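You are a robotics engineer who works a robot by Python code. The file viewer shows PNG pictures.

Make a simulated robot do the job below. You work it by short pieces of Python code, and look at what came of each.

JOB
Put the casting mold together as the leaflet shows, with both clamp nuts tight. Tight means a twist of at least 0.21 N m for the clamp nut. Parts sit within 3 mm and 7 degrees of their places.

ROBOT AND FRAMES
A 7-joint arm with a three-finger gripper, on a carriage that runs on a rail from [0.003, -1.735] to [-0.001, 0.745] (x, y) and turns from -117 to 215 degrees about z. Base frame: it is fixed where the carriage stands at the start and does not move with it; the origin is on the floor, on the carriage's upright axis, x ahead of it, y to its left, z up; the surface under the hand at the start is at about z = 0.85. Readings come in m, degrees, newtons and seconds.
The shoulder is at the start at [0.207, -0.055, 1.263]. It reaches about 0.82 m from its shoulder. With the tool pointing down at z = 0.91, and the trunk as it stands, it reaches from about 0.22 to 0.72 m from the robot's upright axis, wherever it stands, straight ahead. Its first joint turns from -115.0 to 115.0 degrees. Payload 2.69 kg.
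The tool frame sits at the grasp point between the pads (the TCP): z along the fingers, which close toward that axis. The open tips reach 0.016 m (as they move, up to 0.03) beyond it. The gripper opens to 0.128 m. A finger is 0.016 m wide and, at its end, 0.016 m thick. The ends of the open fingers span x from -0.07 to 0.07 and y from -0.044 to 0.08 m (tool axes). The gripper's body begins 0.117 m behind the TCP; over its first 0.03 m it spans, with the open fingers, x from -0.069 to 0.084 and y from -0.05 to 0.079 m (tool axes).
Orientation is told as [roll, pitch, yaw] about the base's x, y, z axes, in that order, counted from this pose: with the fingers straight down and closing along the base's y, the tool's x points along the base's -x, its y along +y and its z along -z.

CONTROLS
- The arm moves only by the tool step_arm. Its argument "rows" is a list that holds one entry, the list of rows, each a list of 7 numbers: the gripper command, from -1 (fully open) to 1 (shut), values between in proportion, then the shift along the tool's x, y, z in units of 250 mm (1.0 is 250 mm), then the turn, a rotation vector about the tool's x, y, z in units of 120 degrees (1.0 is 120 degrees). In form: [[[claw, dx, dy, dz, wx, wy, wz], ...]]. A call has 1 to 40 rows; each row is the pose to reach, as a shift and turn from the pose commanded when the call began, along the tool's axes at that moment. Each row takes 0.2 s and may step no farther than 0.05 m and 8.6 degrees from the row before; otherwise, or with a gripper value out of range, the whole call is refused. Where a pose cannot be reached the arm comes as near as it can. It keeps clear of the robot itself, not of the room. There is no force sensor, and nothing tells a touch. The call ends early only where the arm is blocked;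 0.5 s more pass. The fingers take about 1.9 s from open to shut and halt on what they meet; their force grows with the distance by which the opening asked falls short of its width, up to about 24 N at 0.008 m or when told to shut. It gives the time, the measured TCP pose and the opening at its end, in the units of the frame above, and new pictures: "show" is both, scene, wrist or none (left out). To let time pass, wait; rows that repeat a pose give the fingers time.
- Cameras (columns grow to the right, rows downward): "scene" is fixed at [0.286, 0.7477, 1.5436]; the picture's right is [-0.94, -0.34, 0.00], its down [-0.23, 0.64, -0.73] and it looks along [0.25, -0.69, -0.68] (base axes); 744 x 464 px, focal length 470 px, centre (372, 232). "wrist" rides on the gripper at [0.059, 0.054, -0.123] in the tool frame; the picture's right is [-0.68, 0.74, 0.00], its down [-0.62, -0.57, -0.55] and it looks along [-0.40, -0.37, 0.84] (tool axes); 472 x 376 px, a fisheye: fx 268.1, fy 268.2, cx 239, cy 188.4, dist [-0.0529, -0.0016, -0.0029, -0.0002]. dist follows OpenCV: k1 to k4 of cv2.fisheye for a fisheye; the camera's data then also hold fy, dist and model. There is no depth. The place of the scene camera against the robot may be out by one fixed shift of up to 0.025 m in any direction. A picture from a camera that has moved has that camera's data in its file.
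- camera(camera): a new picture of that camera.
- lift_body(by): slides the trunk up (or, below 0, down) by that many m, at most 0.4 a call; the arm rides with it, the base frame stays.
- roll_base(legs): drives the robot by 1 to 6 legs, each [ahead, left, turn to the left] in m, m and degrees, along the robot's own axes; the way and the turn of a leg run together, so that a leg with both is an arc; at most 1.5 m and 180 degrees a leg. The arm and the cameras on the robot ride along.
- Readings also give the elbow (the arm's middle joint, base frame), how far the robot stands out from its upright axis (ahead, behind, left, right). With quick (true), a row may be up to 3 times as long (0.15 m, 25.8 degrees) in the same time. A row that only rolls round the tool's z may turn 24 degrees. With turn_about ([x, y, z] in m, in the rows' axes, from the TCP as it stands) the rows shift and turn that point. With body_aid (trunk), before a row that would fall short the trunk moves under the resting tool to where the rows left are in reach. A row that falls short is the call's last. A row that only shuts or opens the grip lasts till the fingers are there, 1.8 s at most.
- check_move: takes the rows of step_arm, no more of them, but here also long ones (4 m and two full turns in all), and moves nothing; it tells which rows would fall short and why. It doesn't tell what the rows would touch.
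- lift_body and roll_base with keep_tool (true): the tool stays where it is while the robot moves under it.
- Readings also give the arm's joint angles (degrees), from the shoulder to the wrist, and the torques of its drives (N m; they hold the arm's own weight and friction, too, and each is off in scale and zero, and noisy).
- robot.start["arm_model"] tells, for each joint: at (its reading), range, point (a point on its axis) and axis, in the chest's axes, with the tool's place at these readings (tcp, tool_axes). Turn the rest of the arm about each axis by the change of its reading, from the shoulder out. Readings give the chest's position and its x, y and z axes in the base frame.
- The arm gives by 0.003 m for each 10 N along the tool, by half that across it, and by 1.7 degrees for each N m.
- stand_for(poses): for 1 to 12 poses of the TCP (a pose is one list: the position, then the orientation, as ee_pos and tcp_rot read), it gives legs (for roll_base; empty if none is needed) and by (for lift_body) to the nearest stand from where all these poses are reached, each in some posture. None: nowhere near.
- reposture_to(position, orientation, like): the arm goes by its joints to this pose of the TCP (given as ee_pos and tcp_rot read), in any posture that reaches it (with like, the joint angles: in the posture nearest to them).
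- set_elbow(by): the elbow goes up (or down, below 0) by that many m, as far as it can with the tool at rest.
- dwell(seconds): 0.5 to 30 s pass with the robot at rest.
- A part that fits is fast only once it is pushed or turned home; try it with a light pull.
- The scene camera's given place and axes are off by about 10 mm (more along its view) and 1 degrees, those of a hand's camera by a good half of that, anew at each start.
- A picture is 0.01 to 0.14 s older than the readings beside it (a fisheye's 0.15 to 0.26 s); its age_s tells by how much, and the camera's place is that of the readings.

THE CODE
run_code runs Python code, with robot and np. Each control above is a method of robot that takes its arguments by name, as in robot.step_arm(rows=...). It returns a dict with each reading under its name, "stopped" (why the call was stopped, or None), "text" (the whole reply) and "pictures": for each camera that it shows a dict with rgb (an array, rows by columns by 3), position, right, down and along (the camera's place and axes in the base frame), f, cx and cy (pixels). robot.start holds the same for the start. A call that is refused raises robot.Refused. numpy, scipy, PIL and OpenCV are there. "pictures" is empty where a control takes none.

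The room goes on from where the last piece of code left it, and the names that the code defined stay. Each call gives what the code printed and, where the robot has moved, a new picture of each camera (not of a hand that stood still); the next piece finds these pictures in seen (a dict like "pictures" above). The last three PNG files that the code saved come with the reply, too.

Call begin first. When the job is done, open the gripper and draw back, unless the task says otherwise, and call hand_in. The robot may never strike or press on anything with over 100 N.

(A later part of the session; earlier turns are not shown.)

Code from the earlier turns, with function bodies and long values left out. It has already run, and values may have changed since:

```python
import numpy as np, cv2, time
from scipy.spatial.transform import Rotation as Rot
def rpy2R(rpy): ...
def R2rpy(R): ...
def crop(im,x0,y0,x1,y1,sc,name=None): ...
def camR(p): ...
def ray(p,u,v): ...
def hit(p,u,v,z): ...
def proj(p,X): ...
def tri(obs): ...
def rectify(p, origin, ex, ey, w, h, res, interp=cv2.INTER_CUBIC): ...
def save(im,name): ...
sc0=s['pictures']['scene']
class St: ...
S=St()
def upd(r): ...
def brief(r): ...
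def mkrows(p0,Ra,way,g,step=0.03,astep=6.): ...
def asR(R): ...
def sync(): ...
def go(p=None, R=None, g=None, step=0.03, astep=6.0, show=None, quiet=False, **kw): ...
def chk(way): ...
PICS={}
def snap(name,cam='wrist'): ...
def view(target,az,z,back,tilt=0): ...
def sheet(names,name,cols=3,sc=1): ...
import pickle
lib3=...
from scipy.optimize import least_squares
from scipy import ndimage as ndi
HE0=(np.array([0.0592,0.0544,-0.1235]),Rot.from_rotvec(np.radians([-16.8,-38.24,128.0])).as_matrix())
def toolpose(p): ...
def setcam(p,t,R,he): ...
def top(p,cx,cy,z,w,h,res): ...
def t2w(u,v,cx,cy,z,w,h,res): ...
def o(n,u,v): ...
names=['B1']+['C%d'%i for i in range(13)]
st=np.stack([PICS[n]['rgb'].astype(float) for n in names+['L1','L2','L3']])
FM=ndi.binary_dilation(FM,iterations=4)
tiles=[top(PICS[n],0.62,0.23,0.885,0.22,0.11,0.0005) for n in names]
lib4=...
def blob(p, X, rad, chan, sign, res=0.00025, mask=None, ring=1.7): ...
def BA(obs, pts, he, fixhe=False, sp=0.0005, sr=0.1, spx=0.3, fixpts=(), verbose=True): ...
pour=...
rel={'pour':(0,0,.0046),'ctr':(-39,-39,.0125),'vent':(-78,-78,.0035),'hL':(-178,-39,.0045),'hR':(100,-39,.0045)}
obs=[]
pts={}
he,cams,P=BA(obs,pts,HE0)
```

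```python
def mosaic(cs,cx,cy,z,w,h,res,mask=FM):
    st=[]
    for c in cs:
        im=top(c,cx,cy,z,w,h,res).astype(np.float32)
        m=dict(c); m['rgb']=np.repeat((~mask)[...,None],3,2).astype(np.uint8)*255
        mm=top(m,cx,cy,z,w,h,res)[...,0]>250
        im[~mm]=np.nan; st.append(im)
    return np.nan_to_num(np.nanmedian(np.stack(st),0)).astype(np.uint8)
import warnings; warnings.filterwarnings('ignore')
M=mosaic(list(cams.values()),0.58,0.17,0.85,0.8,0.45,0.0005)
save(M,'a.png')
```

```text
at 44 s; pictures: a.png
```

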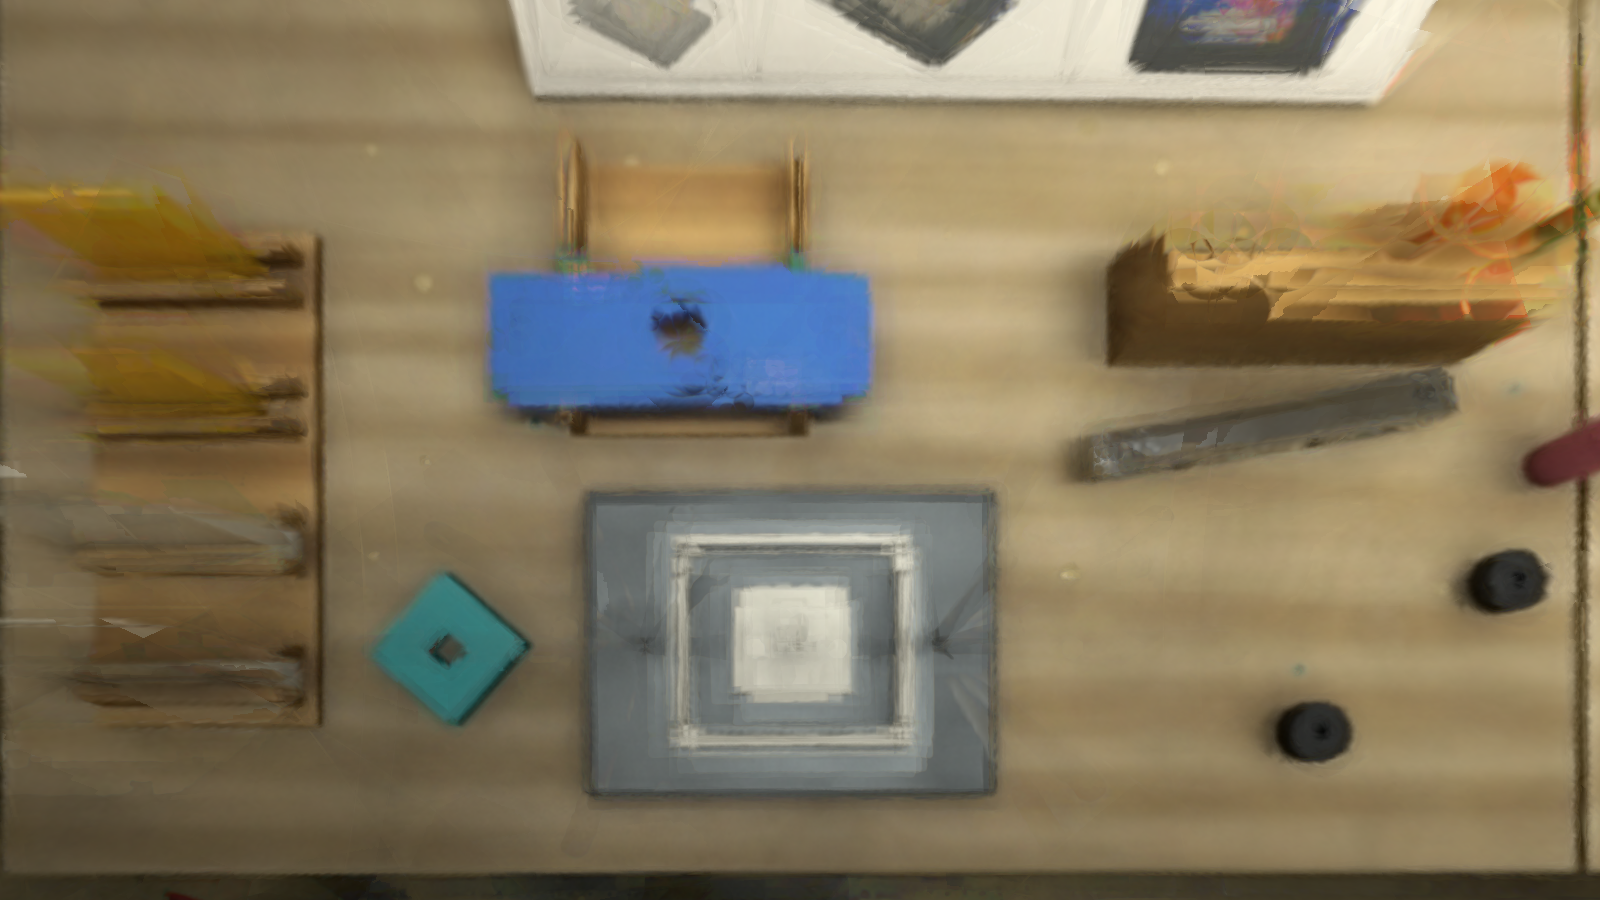

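```python
sp={'s1':(424,283,.004),'s2':(372,150,.0025),'s3':(1069,574,.003),'s4':(1163,168,.003),'s5':(374,555,.002),'s6':(427,459,.002)}
def detect_specks(cams):
    ob=[]
    for k,(u,v,rad) in sp.items():
        X=P.get(k,t2w(u,v,0.58,0.17,0.85,0.8,0.45,0.0005)); pts[k]=X
        for n,c in cams.items():
            b=blob(c,X,rad,[.5,.5,0],1,mask=FM,ring=2.0)
            if b and np.linalg.norm(b[0]-X)<0.003: ob.append((n,k,*proj(c,b[0])))
    return ob
ob2=detect_specks(cams)
from collections import Counter; print(Counter(o[1] for o in ob2))
pts.update(P)
he,cams,P=BA(obs+ob2,pts,HE0)
for k in P: print(k,P[k].round(4))
tiles=[top(cams[n],0.485,0.175,0.87,0.22,0.16,0.0003) for n in ['C0','C2','C4','C9']]
save(np.vstack([np.hstack(tiles[i:i+2]) for i in range(0,4,2)]),'a.png')
crop(sc0['rgb'],320,190,445,335,9,'b.png')
```

```text
Counter({'s1': 10, 's2': 9, 's4': 8, 's3': 6, 's5': 5, 's6': 2})
he d [ 4.64  3.79 -4.04 -0.37 -0.85 -0.31] sd [0.92 0.89 2.51 0.07 0.18 0.3 ]
pose rms [0.36 0.38 0.24 0.05 0.08 0.06]
n 96 px med 0.11 90% 0.27
pour [0.6016 0.2055 0.8802]
ctr [0.6219 0.2254 0.8801]
vent [0.6424 0.2454 0.8805]
hL [0.6217 0.2972 0.8803]
hR [0.6222 0.1537 0.8803]
s1 [0.6652 0.3595 0.8481]
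s2 [0.7315 0.3857 0.8482]
s3 [0.5184 0.0345 0.8467]
s4 [ 0.7228 -0.0121  0.8486]
s5 [0.5269 0.3838 0.8482]
s6 [0.5757 0.3582 0.8469]
at 44 s; pictures: a.png, b.png
```

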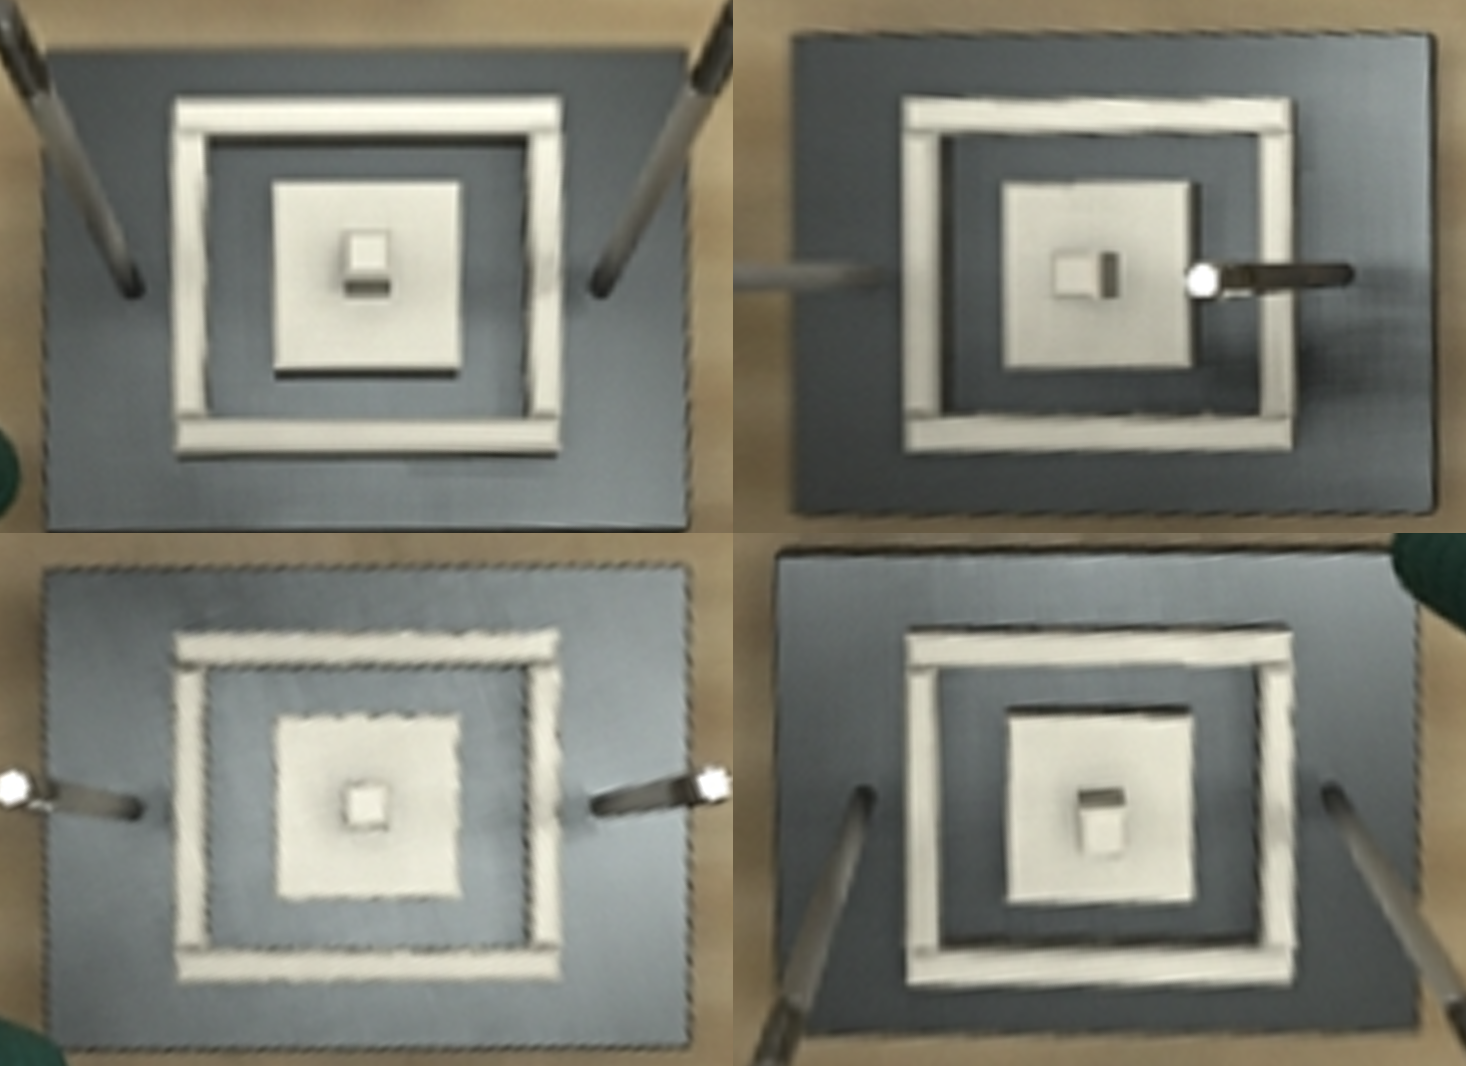

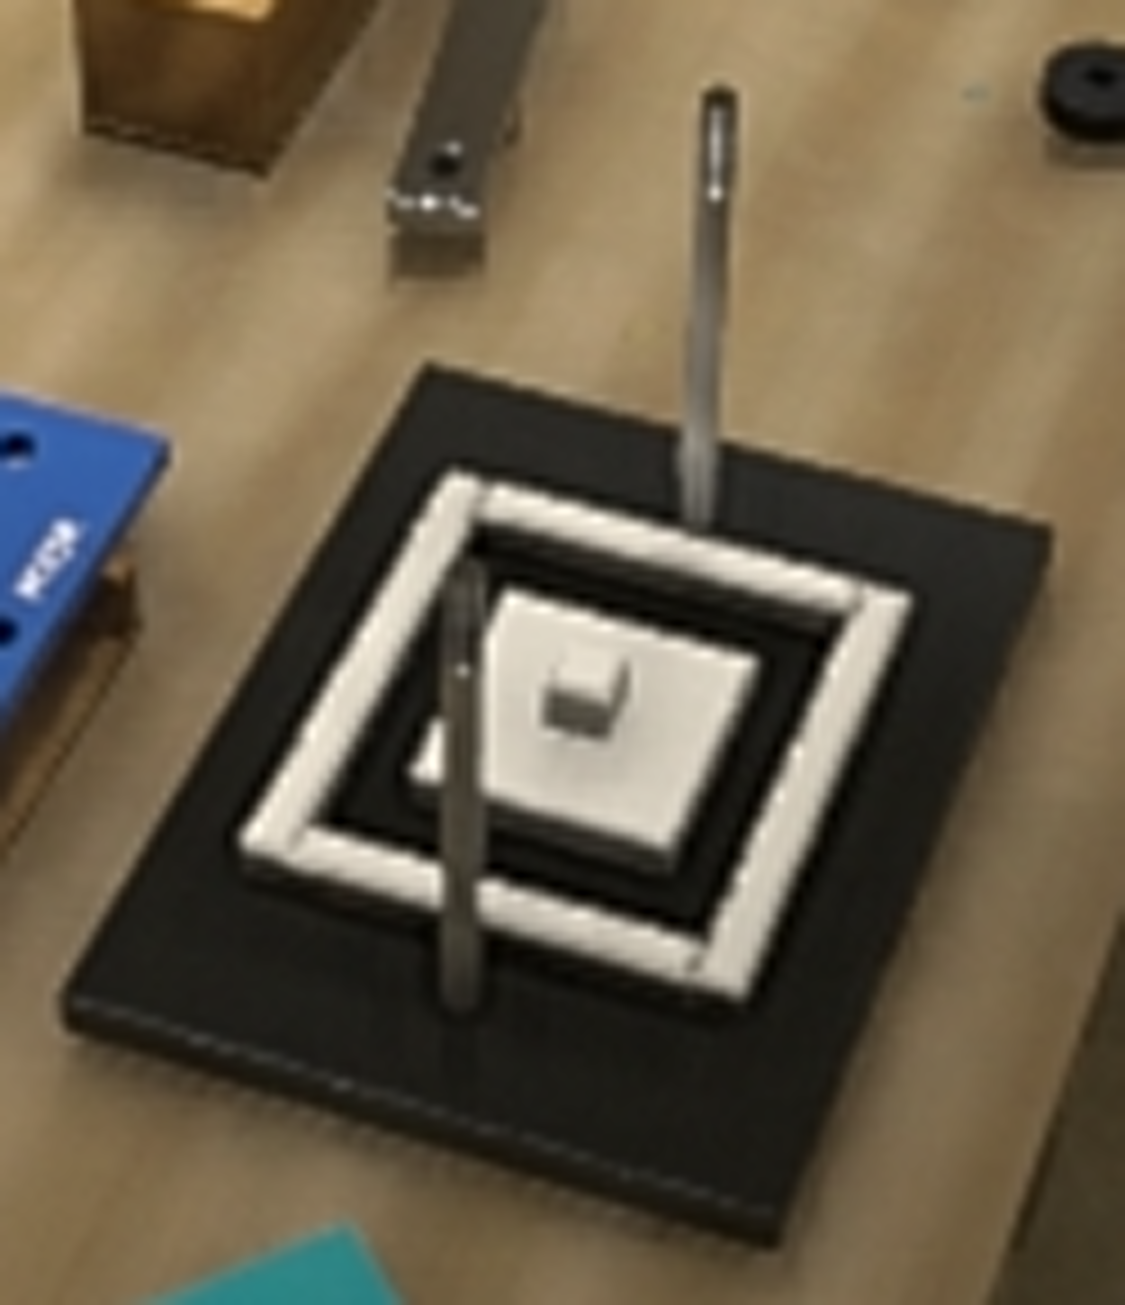

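```python
vs=[((0.56,0.2),0,1.07,0.10,-20),((0.56,0.2),0,1.09,-0.03,33),((0.55,0.22),80,1.09,-0.04,30),((0.55,0.22),80,1.09,0.18,-20),((0.55,0.22),-80,1.09,0.18,-20),((0.55,0.22),-80,1.09,-0.04,30)]
way=[view(*v) for v in vs]
rr=chk(way[:3])
for i,(p_,R_) in enumerate(way):
    r=go(p_,R_)
    if r['stopped']: break
    snap('D%d'%i)
sheet(['D%d'%i for i in range(6)],'a.png')
```

```text
would fall short: row 2 (row 2: the arm can't take that pose from this posture; short by 0.004 m and 1.0 degrees; another posture of the arm reaches the last pose; with body_aid the robot looks for a place from which the rows are in reach)
t44.8 p [0.4605, 0.2015, 1.0724] rot [-14.4, -14.5, 44.2] gap 0.1281 err [0.5 1.5 2.4] [-0.4 -0.3 -0.3] q [62.9, -94.2, 23.1, 132.9, -62.1, 14.5, 41.3]
t48.2 p [0.5882, 0.2023, 1.0905] rot [23.6, 23.1, 47.6] gap 0.1281 err [-1.8  2.3  0.5] [ 0.3 -0.4  0. ] q [-0.2, 0.3, 77.1, 17.6, -73.5, 163.3, -116.4]
t51.5 p [0.5574, 0.2615, 1.0901] rot [21.5, 21.6, 127.0] gap 0.1281 err [0.5 2.1 0.1] [-0.1  0.1  0.2] q [-74.4, 68.8, 56.8, 61.2, -55.8, 87.2, -131.0]
t55.3 p [0.5191, 0.0416, 1.0915] rot [-14.0, -14.4, 124.2] gap 0.1281 err [ 0.4 -1.1  1.5] [-0.1 -0.2 -0.2] q [64.3, -47.8, 36.4, 97.9, 9.9, 59.5, -172.4]
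t63.6 p [0.5186, 0.4004, 1.0919] rot [-13.9, -14.7, -35.7] gap 0.1281 err [-0.1  3.1  1.9] [-0.1 -0.1 -0.1] q [19.9, -69.5, 48.5, 73.6, -41.0, 85.2, 69.4]
t66.6 p [0.5574, 0.1805, 1.0899] rot [21.6, 21.5, -33.3] gap 0.1281 err [ 0.5 -0.1 -0.1] [ 0.1 -0.2 -0.1] q [60.0, -56.9, 48.4, 79.5, 12.2, 74.9, -4.8]
at 67 s; pictures: scene, wrist, a.png
```

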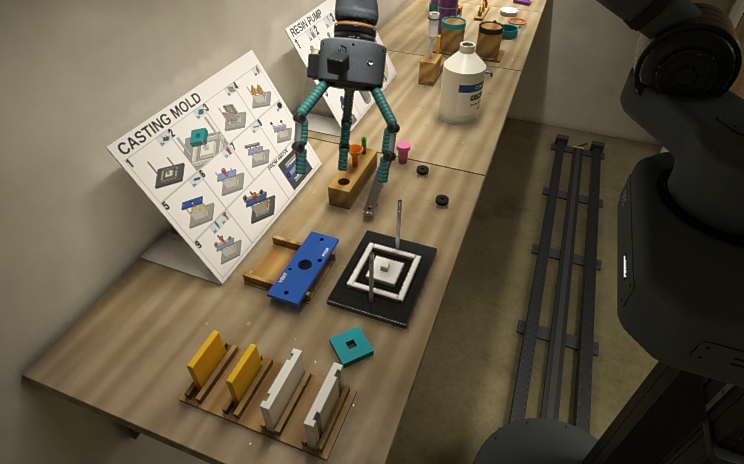

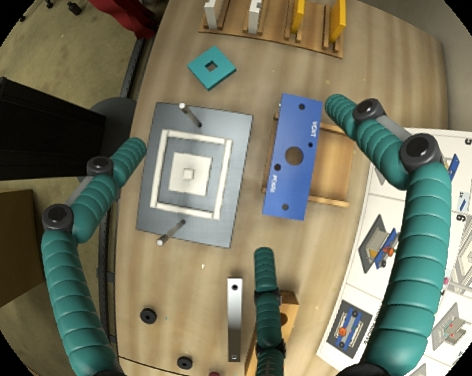

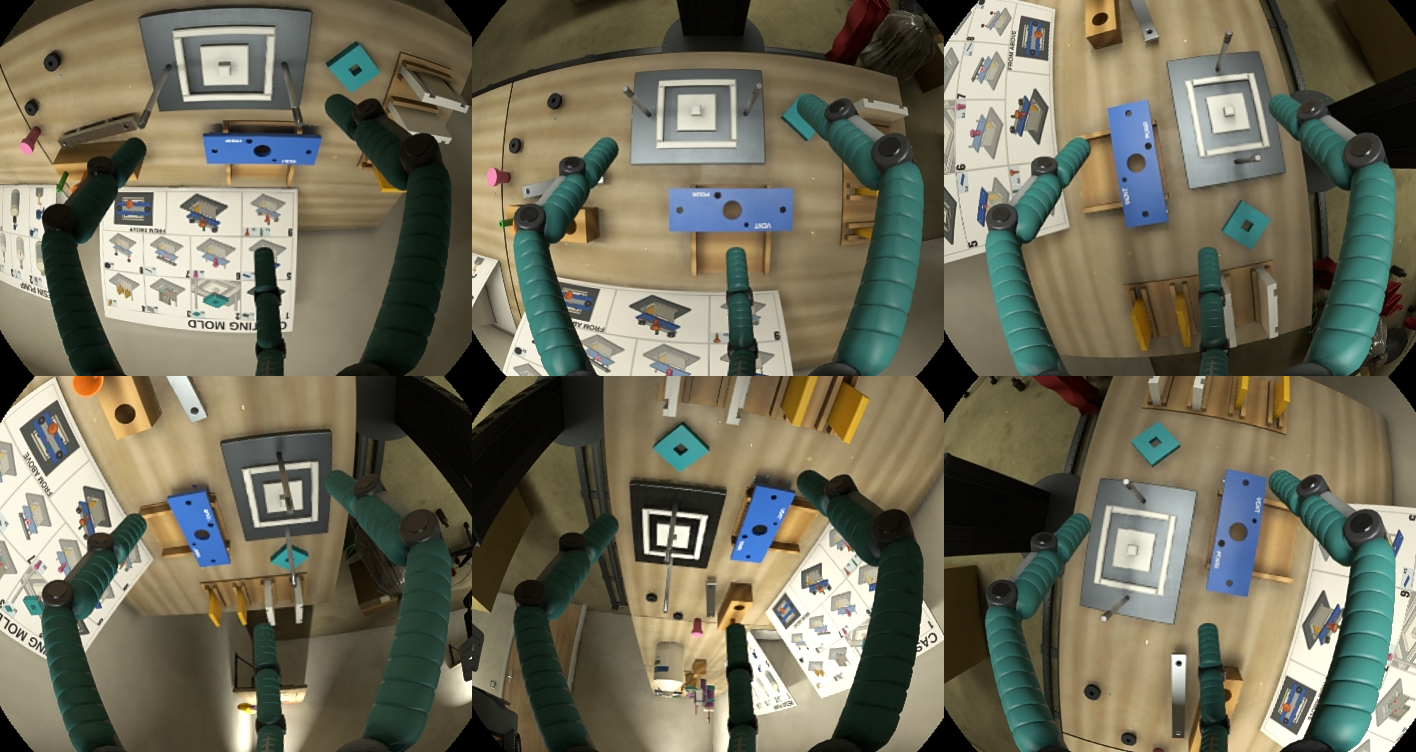

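```python
def ok(way):
    way=[(np.asarray(p,float),asR(R)) for p,R in way]
    rows=mkrows(S.cp,S.cR,way,S.g,10,90)
    r=robot.check_move(rows=[rows])
    if 'every row is in reach' not in r['text']: print(r['text']); return False
    return True
go([0.52,0.25,1.08],0)
vs=[((0.48,0.36),0,1.02,-0.02,0),((0.52,0.44),45,1.02,0.0,0),((0.56,0.45),90,1.02,0.0,0),((0.62,0.45),0,1.02,0.0,0),((0.56,0.47),-90,1.02,0.0,0),((0.47,0.42),-70,1.02,0.0,0)]
for i,v in enumerate(vs):
    p_,R_=view(*v)
    if not ok([(p_,R_)]): continue
    r=go(p_,R_)
    if r['stopped']: break
    snap('E%d'%i)
sheet([n for n in PICS if n[0]=='E'],'a.png')
```

```text
t68.7 p [0.5207, 0.2489, 1.0791] rot [-0.1, -0.1, 0.1] gap 0.1281 err [ 0.7 -1.1 -0.9] [-0.1 -0.1  0.1] q [54.8, -80.4, 39.4, 91.2, -15.6, 57.5, 10.2]
t71.2 p [0.4994, 0.3603, 1.0208] rot [-0.3, -0.1, 42.4] gap 0.1281 err [-0.6  0.3  0.8] [-0.2 -0.3 -0.2] q [44.8, -84.4, 48.4, 88.3, -13.6, 50.2, -15.8]
t73.4 p [0.5214, 0.4423, 1.0215] rot [-0.2, 0.4, 87.6] gap 0.1281 err [1.4 2.3 1.5] [-0.4 -0.2  0. ] q [27.9, -72.5, 53.1, 77.5, -15.8, 57.7, -58.4]
t75.5 p [0.5608, 0.4519, 1.021] rot [0.1, 0.1, 132.8] gap 0.1281 err [0.8 1.9 1. ] [-0.1  0.   0.2] q [21.6, -62.5, 57.3, 68.7, -17.2, 63.3, -108.9]
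t78.9 p [0.6196, 0.4514, 1.0219] rot [0.0, -0.3, 42.2] gap 0.1281 err [-0.4  1.4  1.9] [ 0.2 -0.2 -0.4] q [11.8, -46.6, 62.8, 54.9, -20.4, 73.2, -28.0]
t82.2 p [0.5612, 0.471, 1.0211] rot [0.0, -0.1, -47.5] gap 0.1281 err [1.2 1.  1.1] [-0.1 -0.1 -0.1] q [20.8, -63.6, 59.4, 63.1, -18.7, 67.6, 71.9]
t83.5 p [0.4699, 0.4216, 1.0207] rot [0.0, -0.2, -27.5] gap 0.1281 err [-0.1  1.6  0.7] [-0.1 -0.2 -0.1] q [38.6, -86.7, 48.8, 86.5, -14.1, 51.9, 62.1]
at 83 s; pictures: scene, wrist, a.png
```

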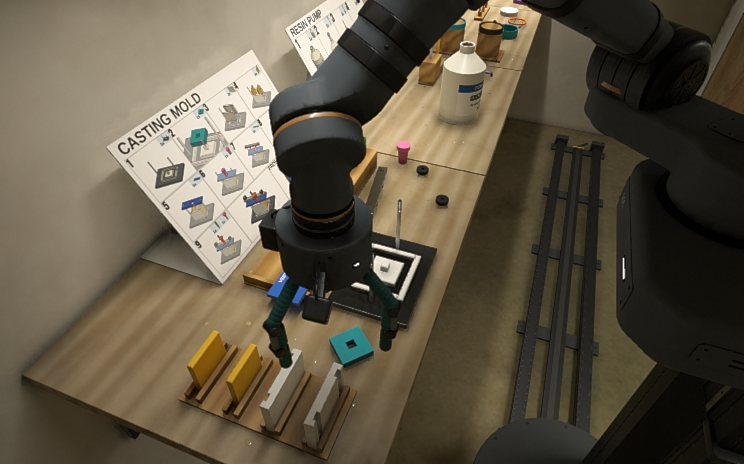

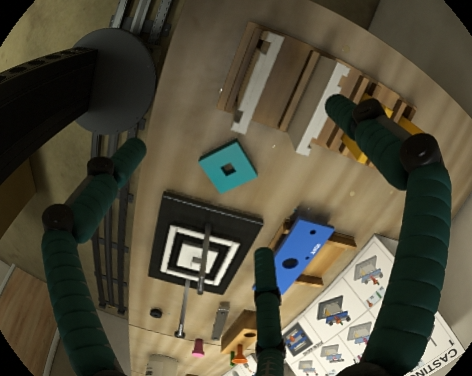

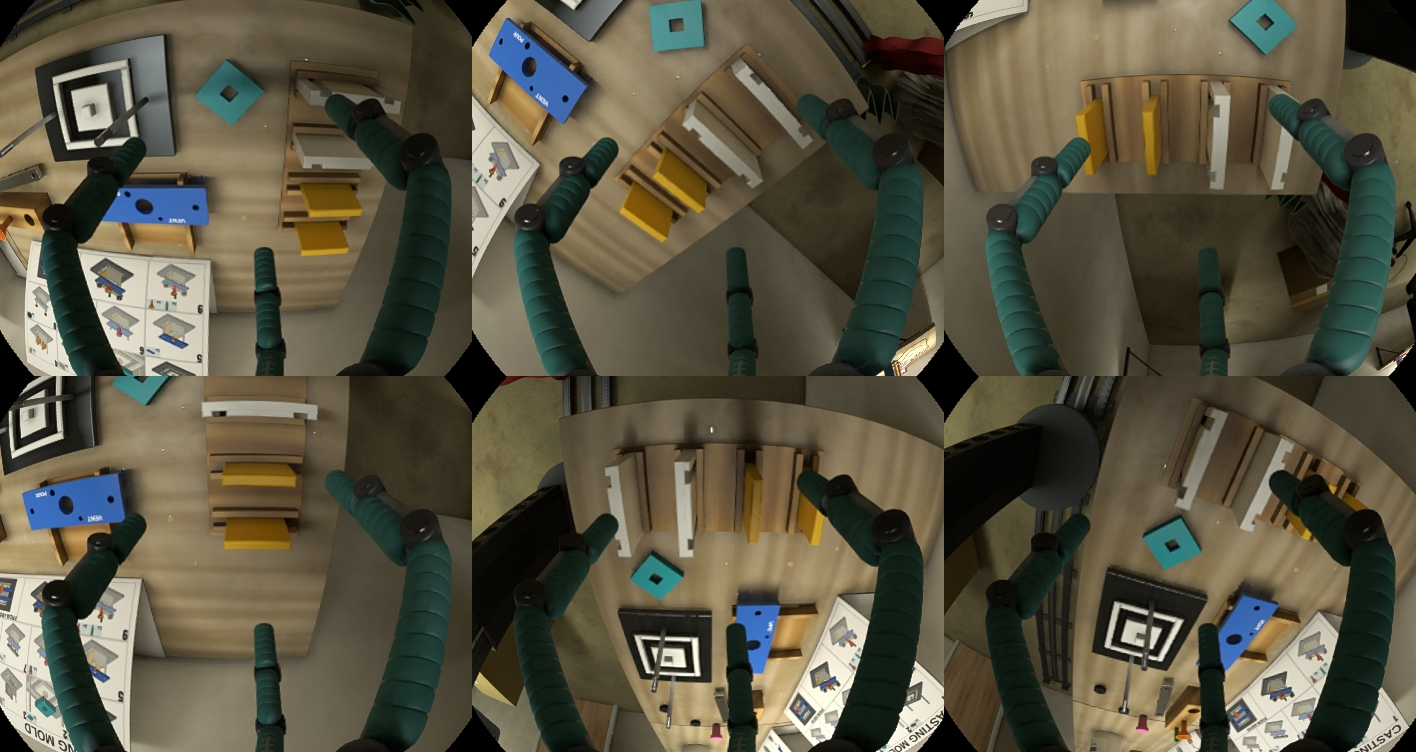

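```python
lib5=r'''
def Rz(a):
    a=np.radians(a); c,s_=np.cos(a),np.sin(a); return np.array([[c,-s_,0],[s_,c,0],[0,0,1.]])
def rect_edges(tag,cx,cy,yaw,hx,hy,z,chan,pol,zb=None,mode='top',trim=0.12):
    # pol=+1: inside has higher chan than outside. mode: top (always top edge), sil (silhouette), far (only edges whose side is hidden)
    R=Rz(yaw); out=[]
    for k,(nx,ny) in enumerate([(1,0),(0,1),(-1,0),(0,-1)]):
        n=R@np.array([nx,ny,0.]); t=R@np.array([-ny,nx,0.]); L=(hy if nx else hx)*(1-trim)
        m=np.array([cx,cy,z])+n*(hx if nx else hy)
        out.append(dict(id=(tag,k,'t'),A=m-t*L,B=m+t*L,n=n,chan=chan,pol=pol,vis={'top':0,'sil':-1,'far':-1,'near':1}[mode]))
        if mode=='sil':
            m2=m.copy(); m2[2]=zb
            out.append(dict(id=(tag,k,'b'),A=m2-t*L,B=m2+t*L,n=n,chan=chan,pol=pol,vis=1))
    return out
def meas_edges(c,edges,w=2.5,mask=None,thr=5,spacing=3.,sig=0.6):
    H,W=c['rgb'].shape[:2]; out=[]; cache={}
    for e in edges:
        mid=(e['A']+e['B'])/2; v=c['position']-mid; v/=np.linalg.norm(v); f=v@e['n']
        if e['vis']==-1 and f>-0.02: continue
        if e['vis']==1 and f<0.05: continue
        key=tuple(e['chan'])
        if key not in cache: cache[key]=(c['rgb'].astype(np.float32)@np.array(e['chan'],np.float32))
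        im=cache[key]
        if ((np.array([e['A'],e['B']])-c['position'])@c['along']<0.02).any(): continue
        a,b=proj(c,np.array([e['A'],e['B']])); N=int(min(14,np.linalg.norm(a-b)/spacing))
        if N<1: continue
        for s_ in (np.arange(N)+.5)/N:
            X=e['A']+(e['B']-e['A'])*s_; d=(e['B']-e['A']); d=d/np.linalg.norm(d)
            u,u2,u3=proj(c,np.array([X,X+d*1e-4,X+e['n']*1e-4]))
            if not(6<u[0]<W-6 and 6<u[1]<H-6): continue
            if mask is not None and mask[int(u[1]),int(u[0])]: continue
            t=(u2-u)/np.linalg.norm(u2-u); n=np.array([-t[1],t[0]])
            if n@(u3-u)<0: n=-n
            k=np.arange(-w-2,w+2.01,0.25); j=np.linspace(-1.5,1.5,7)
            G=u+k[:,None,None]*n+j[None,:,None]*t
            pr=ndi.map_coordinates(im,[G[...,1],G[...,0]],order=1).mean(1)
            g=-e['pol']*ndi.gaussian_filter1d(pr,sig/0.25,order=1,mode='nearest')*4
            gi=g[8:-8]; i=int(np.argmax(gi))
            if i==0 or i==len(gi)-1 or gi[i]<thr: continue
            i+=8; off=k[i]+0.25*0.5*(g[i-1]-g[i+1])/(g[i-1]-2*g[i]+g[i+1]-1e-9)
            out.append((e['id'],s_,u+off*n,n))
    return out
def fit(model,par,free,cams,he=None,freehe=False,freecams=False,pobs=(),pts=None,ws=(4,2.5,1.5),masks=None,sp=0.0005,sr=0.1,spx=0.5,prior=None,verbose=True,thr=5):
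    par=dict(par); cams=dict(cams); ims=list(cams); pts=dict(pts or {}); prior=prior or {}
    pn=sorted(set(o[1] for o in pobs)) if freehe else []
    tp={n:toolpose(cams[n]) for n in ims} if freecams else {}
    sc={k:(1. if 'yaw' in k or 'ang' in k else 1e-3) for k in free}
    nf=len(free); x=np.zeros(nf+(6 if freehe else 0)+(6*len(ims) if freecams else 0)+3*len(pn))
    by={n:[o for o in pobs if o[0]==n] for n in ims}
    def unpack(x):
        q=dict(par)
        for i,k in enumerate(free): q[k]=par[k]+x[i]*sc[k]
        j=nf; h=he
        if freehe: h=(he[0]+x[j:j+3]*1e-3,he[1]@Rot.from_rotvec(np.radians(x[j+3:j+6])).as_matrix()); j+=6
        cs=cams; d=np.zeros((0,6))
        if freecams:
            d=x[j:j+6*len(ims)].reshape(-1,6); j+=d.size; Rs=Rot.from_rotvec(np.radians(d[:,3:])).as_matrix()
            cs={n:setcam(cams[n],tp[n][0]+d[i,:3]*1e-3,Rs[i]@tp[n][1],h) for i,n in enumerate(ims)}
        Q=dict(pts)
        for i,k in enumerate(pn): Q[k]=pts[k]+x[j+3*i:j+3*i+3]*1e-3
        return q,h,cs,Q,d
    def rob(e,m): return e*np.sqrt(np.log1p((m/1.5)**2)*2.25/np.maximum(m,1e-9)**2)
    for w in ws:
        q,h,cs,Q,d=unpack(x); E=model(q); idx={e['id']:i for i,e in enumerate(E)}; M={}
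        for n in ims:
            mk=(masks.get(n) if isinstance(masks,dict) else masks)
            m=meas_edges(cs[n],E,w,mk,thr)
            if m: M[n]=(np.array([idx[a[0]] for a in m]),np.array([a[1] for a in m]),np.array([a[2] for a in m]),np.array([a[3] for a in m]))
        def res(x,raw=False):
            q,h,cs,Q,d=unpack(x); E=model(q); A=np.array([e['A'] for e in E]); B=np.array([e['B'] for e in E]); out=[]
            for n,(i,s_,u,nn) in M.items():
                e=((proj(cs[n],A[i]+(B[i]-A[i])*s_[:,None])-u)*nn).sum(1)
                out.append(e if raw else rob(e/spx,abs(e/spx)))
            if raw: return out
            for n in ims:
                if by[n]:
                    e=(proj(cs[n],np.array([Q[o[1]] for o in by[n]]))-np.array([o[2:] for o in by[n]]))/0.2
                    out.append(rob(e,np.linalg.norm(e,axis=1,keepdims=True)).ravel())
            out+= [(d[:,:3]/(sp*1e3)).ravel(),(d[:,3:]/sr).ravel(),x/200]
            out.append(np.array([(q[k]-m)/s_ for k,(m,s_) in prior.items()]))
            return np.concatenate(out)
        sol=least_squares(res,x,method='lm',x_scale=1.,diff_step=None,max_nfev=40*(len(x)+1),xtol=1e-5,ftol=1e-5); x=sol.x
    q,h,cs,Q,d=unpack(x)
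    if verbose:
        sd=np.sqrt(np.diag(np.linalg.inv(sol.jac.T@sol.jac))); e=np.concatenate(res(x,True))
        print('edges',len(e),'med px',np.median(abs(e)).round(2),' '.join('%s=%.2f(%.2f)'%(k,q[k]/sc[k],sd[i]) for i,k in enumerate(free)))
        if freehe: print('he',x[nf:nf+6].round(2),sd[nf:nf+6].round(2))
        if freecams: print('pose rms',np.sqrt((d**2).mean(0)).round(2))
    fit.M=M
    return q,h,cs,Q
def overlay(c,edges,box=None,sc=4,name=None,lines=(),allvis=False):
    H,W=c['rgb'].shape[:2]
    if box is None:
        uv=proj(c,np.array([e[k] for e in edges for k in 'AB'])); box=[int(max(0,uv[:,0].min()-15)),int(max(0,uv[:,1].min()-15)),int(min(W,uv[:,0].max()+15)),int(min(H,uv[:,1].max()+15))]
    im=crop(c['rgb'],*box,sc).copy()
    def dr(X,col):
        uv=(proj(c,X)-box[:2]+0.5)*sc-0.5
        cv2.polylines(im,[np.round(uv*16).astype(np.int32)],False,col,1,cv2.LINE_AA,4)
    for e in edges:
        f=(c['position']-(e['A']+e['B'])/2)@e['n']
        if e['vis']*f<0 and not allvis: continue
        dr(e['A']+(e['B']-e['A'])*np.linspace(0,1,12)[:,None],(255,0,0))
    for L in lines: dr(np.array(L),(0,255,0))
    if name: save(im,name)
    return im
def tile(ims,name,cols=2):
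    h=max(i.shape[0] for i in ims); w=max(i.shape[1] for i in ims)
    ims=[np.pad(i,((0,h-i.shape[0]),(0,w-i.shape[1]),(0,0))) for i in ims]
    while len(ims)%cols: ims.append(ims[0]*0)
    save(np.vstack([np.hstack(ims[i:i+cols]) for i in range(0,len(ims),cols)]),name)
def cal(n):
    p=PICS[n]; return setcam(p,*toolpose(p),he)
GREY=(.4,.4,.2)
'''
open('lib5.py','w').write(lib5); exec(lib5)
for n in PICS:
    if n[0] in 'DE':
        cams[n]=cal(n)
        for k,(du,dv,rad) in rel.items():
            b=blob(cams[n],P[k],rad,[0,0,1],-1,mask=FM,ring=1.6)
            if b and np.linalg.norm(b[0]-P[k])<0.003: obs.append((n,k,*proj(cams[n],b[0])))
ob2=detect_specks(cams)
def mbase(q):
    a=(q['bx'],q['by'],q['byaw'])
    return rect_edges('ped',*a,q['ph'],q['ph'],q['pz'],GREY,1)+rect_edges('rin',*a,q['rix'],q['riy'],q['riz'],GREY,-1)+rect_edges('rout',*a,q['rox'],q['roy'],q['roz'],GREY,1)+rect_edges('pl',*a,q['plx'],q['ply'],q['plz'],(1,0,-1),-1,mode='far')
def mteal(q):
    return rect_edges('teal',q['tx'],q['ty'],q['tyaw'],q['th'],q['th'],q['tz'],(-1,.5,.5),1,zb=q['tz0'],mode='sil')
par=dict(bx=.4827,by=.1748,byaw=0,ph=.028,pz=.869,rix=.043,riy=.048,riz=.869,rox=.053,roy=.058,roz=.869,plx=.075,ply=.10,plz=.860,tx=.481,ty=.345,tyaw=41,th=.027,tz=.861,tz0=.848)
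tile([overlay(cams[n],mbase(par)+mteal(par),sc=3) for n in ['C0','C3','C7','E0']],'a.png')
```

```text
at 83 s; pictures: a.png
```

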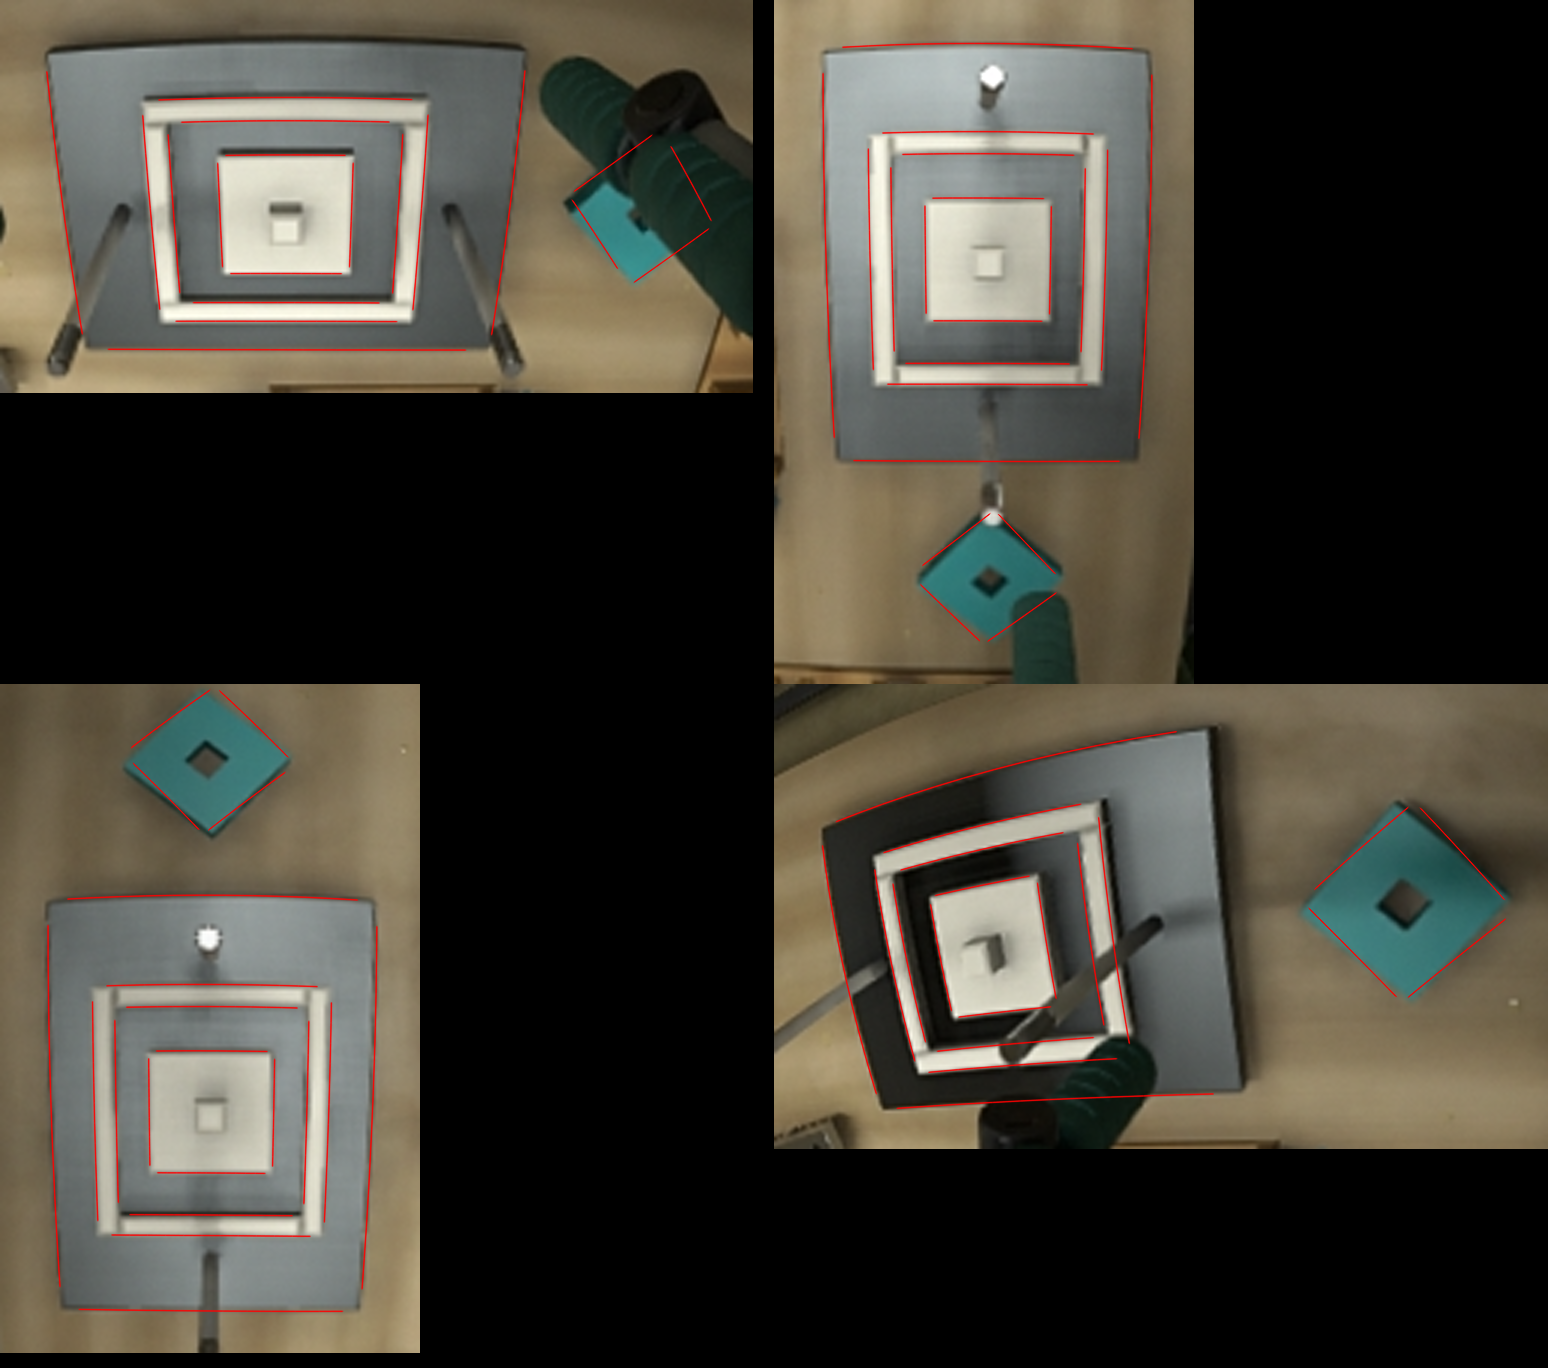

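```python
t0=time.time()
par['tyaw']=49; 
par,_,_,_=fit(mteal,par,['tx','ty','tyaw','th','tz'],{n:cams[n] for n in cams if n[0] in 'CD'},masks=FM,ws=(6,3))
pts.update(P)
par,he,cams,P=fit(lambda q:mbase(q)+mteal(q),par,list(par),cams,he=he,freehe=True,freecams=True,pobs=obs+ob2,pts=pts,masks=FM,ws=(2.5,1.5))
for k in P: print(k,P[k].round(4))
print(he[0],time.time()-t0)
for n in cams:
    c=cams[n]; p=PICS[n]; t,R=toolpose(p)
    print(n,'true-read',((c['T']-t)*1e3).round(1),np.degrees(Rot.from_matrix(c['TR']@R.T).as_rotvec()).round(2),' true-cmd',((c['T']-p['cp'])*1e3).round(1),np.degrees(Rot.from_matrix(c['TR']@p['cR'].T).as_rotvec()).round(2))
```

```text
edges 566 med px 0.45 tx=480.36(0.06) ty=342.62(0.07) tyaw=48.52(0.18) th=26.53(0.06) tz=863.83(0.24)
edges 5233 med px 0.16 bx=482.60(0.15) by=175.28(0.15) byaw=0.25(0.06) ph=27.56(0.04) pz=872.58(0.51) rix=43.40(0.05) riy=49.16(0.06) riz=871.32(0.51) rox=52.36(0.06) roy=57.97(0.07) roz=872.27(0.51) plx=74.90(0.10) ply=99.92(0.12) plz=862.21(0.54) tx=480.17(0.16) ty=343.13(0.16) tyaw=48.66(0.13) th=27.46(0.06) tz=863.03(0.54) tz0=859.57(0.59)
he [ 1.01 -0.02 -3.12  0.03  0.15 -0.02] [0.21 0.22 0.58 0.03 0.04 0.05]
pose rms [0.62 0.56 0.52 0.07 0.09 0.13]
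pour [0.6021 0.2059 0.8816]
ctr [0.6225 0.226  0.8815]
vent [0.643  0.2461 0.8818]
hL [0.6223 0.2981 0.8818]
hR [0.6229 0.1539 0.8817]
s1 [0.6657 0.3605 0.8498]
s2 [0.7325 0.387  0.8497]
s3 [0.519  0.0335 0.8468]
s4 [ 0.7243 -0.0128  0.8499]
s5 [0.5265 0.3855 0.8477]
s6 [0.576  0.3591 0.8476]
[ 0.064847    0.05816898 -0.13066165] 25.17236638069153
B1 true-read [ 0.4 -0.1  0.3] [-0.07 -0.27 -0.  ]  true-cmd [0.2 1.2 0. ] [-0.05 -0.14 -0.07]
C0 true-read [ 1.8  0.7 -0.4] [-0.   -0.11  0.04]  true-cmd [1.4 1.3 2.1] [ 0.12 -0.19 -0.17]
C1 true-read [-0.3  0.1 -0.4] [-0.04  0.01 -0.11]  true-cmd [0.7 0.4 0.8] [-0.01 -0.21 -0.02]
C10 true-read [ 0.  -0.2  0.1] [-0.08  0.01  0.01]  true-cmd [-0.6  1.9  0.6] [-0.32 -0.1   0.13]
C11 true-read [-0.9 -0.6 -0.7] [ 0.01  0.15 -0.46]  true-cmd [-0.2  1.7  1. ] [-0.2  -0.   -0.08]
C12 true-read [ 0.1 -0.1 -0.6] [-0.09 -0.02  0.04]  true-cmd [0.7 0.9 1.2] [ 0.06 -0.17  0.11]
C2 true-read [-0.4 -0.3  0. ] [ 0.01 -0.03 -0.02]  true-cmd [-0.1  1.5  0.5] [-0.06  0.07 -0.05]
C3 true-read [-0.2  0.3  0.7] [-0.    0.02  0.03]  true-cmd [1.3 0.7 1.7] [-0.04  0.05 -0.19]
C4 true-read [-0.2  0.1  0.4] [-0.07  0.04 -0.08]  true-cmd [0.7 2.2 1.1] [-0.24 -0.19  0.08]
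C5 true-read [-0.8  0.2  0.5] [-0.13  0.01  0.2 ]  true-cmd [ 0.6  0.6 -0.2] [ 0.08 -0.18  0.05]
C6 true-read [ 0.3 -0.4 -0.2] [-0.04 -0.   -0.05]  true-cmd [0.1 1.6 0.1] [-0.14 -0.23 -0.33]
C7 true-read [0.6 0.7 0.1] [-0.02 -0.01  0.06]  true-cmd [1.8 2.4 1.3] [-0.11 -0.14  0.09]
C8 true-read [-0.2  0.9 -0.4] [ 0.08 -0.06  0.05]  true-cmd [1.1 1.  0.2] [ 0.17 -0.02 -0.03]
C9 true-read [-0.3  0.6 -0.1] [-0.    0.06 -0.1 ]  true-cmd [0.8 2.8 0.2] [-0.05  0.19 -0.09]
D0 true-read [-0.8 -1.8 -0.1] [-0.2   0.15 -0.05]  true-cmd [-0.3  0.3  1.7] [-0.56 -0.19 -0.35]
D1 true-read [ 1.1 -0.2  1.4] [ 0.06 -0.01 -0.05]  true-cmd [-0.3  1.9  1.3] [ 0.26 -0.43 -0.07]
D2 true-read [-0.8 -0.4  0.4] [-0.06  0.06 -0.09]  true-cmd [0.3 1.9 0.8] [-0.19  0.17  0.09]
D3 true-read [ 0.1  0.7 -1. ] [-0.1   0.01 -0.04]  true-cmd [0.2 0.2 0.2] [-0.13 -0.15 -0.25]
D4 true-read [-0.4 -0.1 -0.3] [ 0.   -0.05 -0.06]  true-cmd [-0.2  2.3  1.1] [-0.15 -0.11 -0.19]
D5 true-read [ 0.6 -0.2  0.6] [-0.02 -0.06 -0.02]  true-cmd [1.  0.1 0.4] [ 0.13 -0.29 -0.11]
E0 true-read [ 0.3 -0.7  0.1] [ 0.08 -0.07  0.02]  true-cmd [-0.5 -0.2  0.4] [-0.05 -0.35 -0.17]
E1 true-read [-0.7  0.2 -0.5] [0.08 0.11 0.05]  true-cmd [0.7 3.4 0.9] [-0.28 -0.08  0.1 ]
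E2 true-read [ 0.   0.  -0.4] [0.03 0.02 0.05]  true-cmd [1.4 1.9 0.4] [-0.09  0.02  0.22]
E3 true-read [0.2 0.8 0.2] [0.01 0.15 0.09]  true-cmd [1.  2.6 1.6] [ 0.16 -0.03 -0.26]
E4 true-read [ 0.2 -0.2 -0.3] [ 0.07 -0.02  0.29]  true-cmd [0.7 1.5 0.4] [-0.09 -0.11  0.2 ]
E5 true-read [ 0.6 -0.   0.6] [ 0.02 -0.12  0.02]  true-cmd [1.2 1.7 1.5] [-0.11 -0.32 -0.08]
at 83 s; pictures: none, as the robot has not moved
```

```python
def resync(names,cs):
    # estimate rigid offset between my tracked command and the real one
    A=[PICS[n] for n in names]
    def f(x):
        Rr=Rot.from_rotvec(np.radians(x[3:])).as_matrix(); o=[]
        for n in names:
            p=PICS[n]; c=cs[n]
            o+=list((c['T']-(S.cp+Rr@(p['cp']-S.cp)+x[:3]*1e-3))*1e3/0.7)+list(np.degrees(Rot.from_matrix(c['TR']@(Rr@p['cR']).T).as_rotvec())/0.15)
        return o
    x=least_squares(f,np.zeros(6)).x; print('resync',x.round(2),np.std(np.array(f(x)).reshape(-1,6),0)*[.7,.7,.7,.15,.15,.15])
    S.cR=Rot.from_rotvec(np.radians(x[3:])).as_matrix()@S.cR; S.cp=S.cp+x[:3]*1e-3
resync([n for n in cams if n[0] in 'CDE'],cams)
def mteal(q):
    return rect_edges('teal',q['tx'],q['ty'],q['tyaw'],q['th'],q['th'],q['tz'],(-1,.5,.5),1)+rect_edges('thole',q['hx'],q['hy'],q['tyaw'],q['hh'],q['hh'],q['tz'],(-1,.5,.5),-1,trim=.3)
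par.update(hx=par['tx'],hy=par['ty'],hh=.007)
par,_,_,_=fit(mteal,par,['tx','ty','tyaw','th','tz','hx','hy','hh'],cams,masks=FM,ws=(2,1.5))
tile([top(cams[n],0.4826,0.1753,0.884,0.07,0.07,0.00016) for n in ['C0','C2','C4','C9','C6','D1']]+[top(cams[n],par['tx'],par['ty'],par['tz'],0.07,0.07,0.00016) for n in ['E0','E1','E5']],'a.png',3)
tile([top(cams[n],0.56,0.47,0.925,0.16,0.26,0.00035) for n in ['E1','E2','E3','E4','E5','E0']],'b.png',3)
```

```text
resync [ 0.73  1.45  0.6  -0.06 -0.12 -0.04] [0.6336604  0.91457667 0.62276564 0.17444244 0.14955505 0.15586113]
edges 1053 med px 0.16 tx=480.23(0.04) ty=343.17(0.04) tyaw=48.70(0.10) th=27.67(0.03) tz=862.53(0.08) hx=480.22(0.09) hy=343.20(0.09) hh=7.20(0.06)
at 83 s; pictures: a.png, b.png
```

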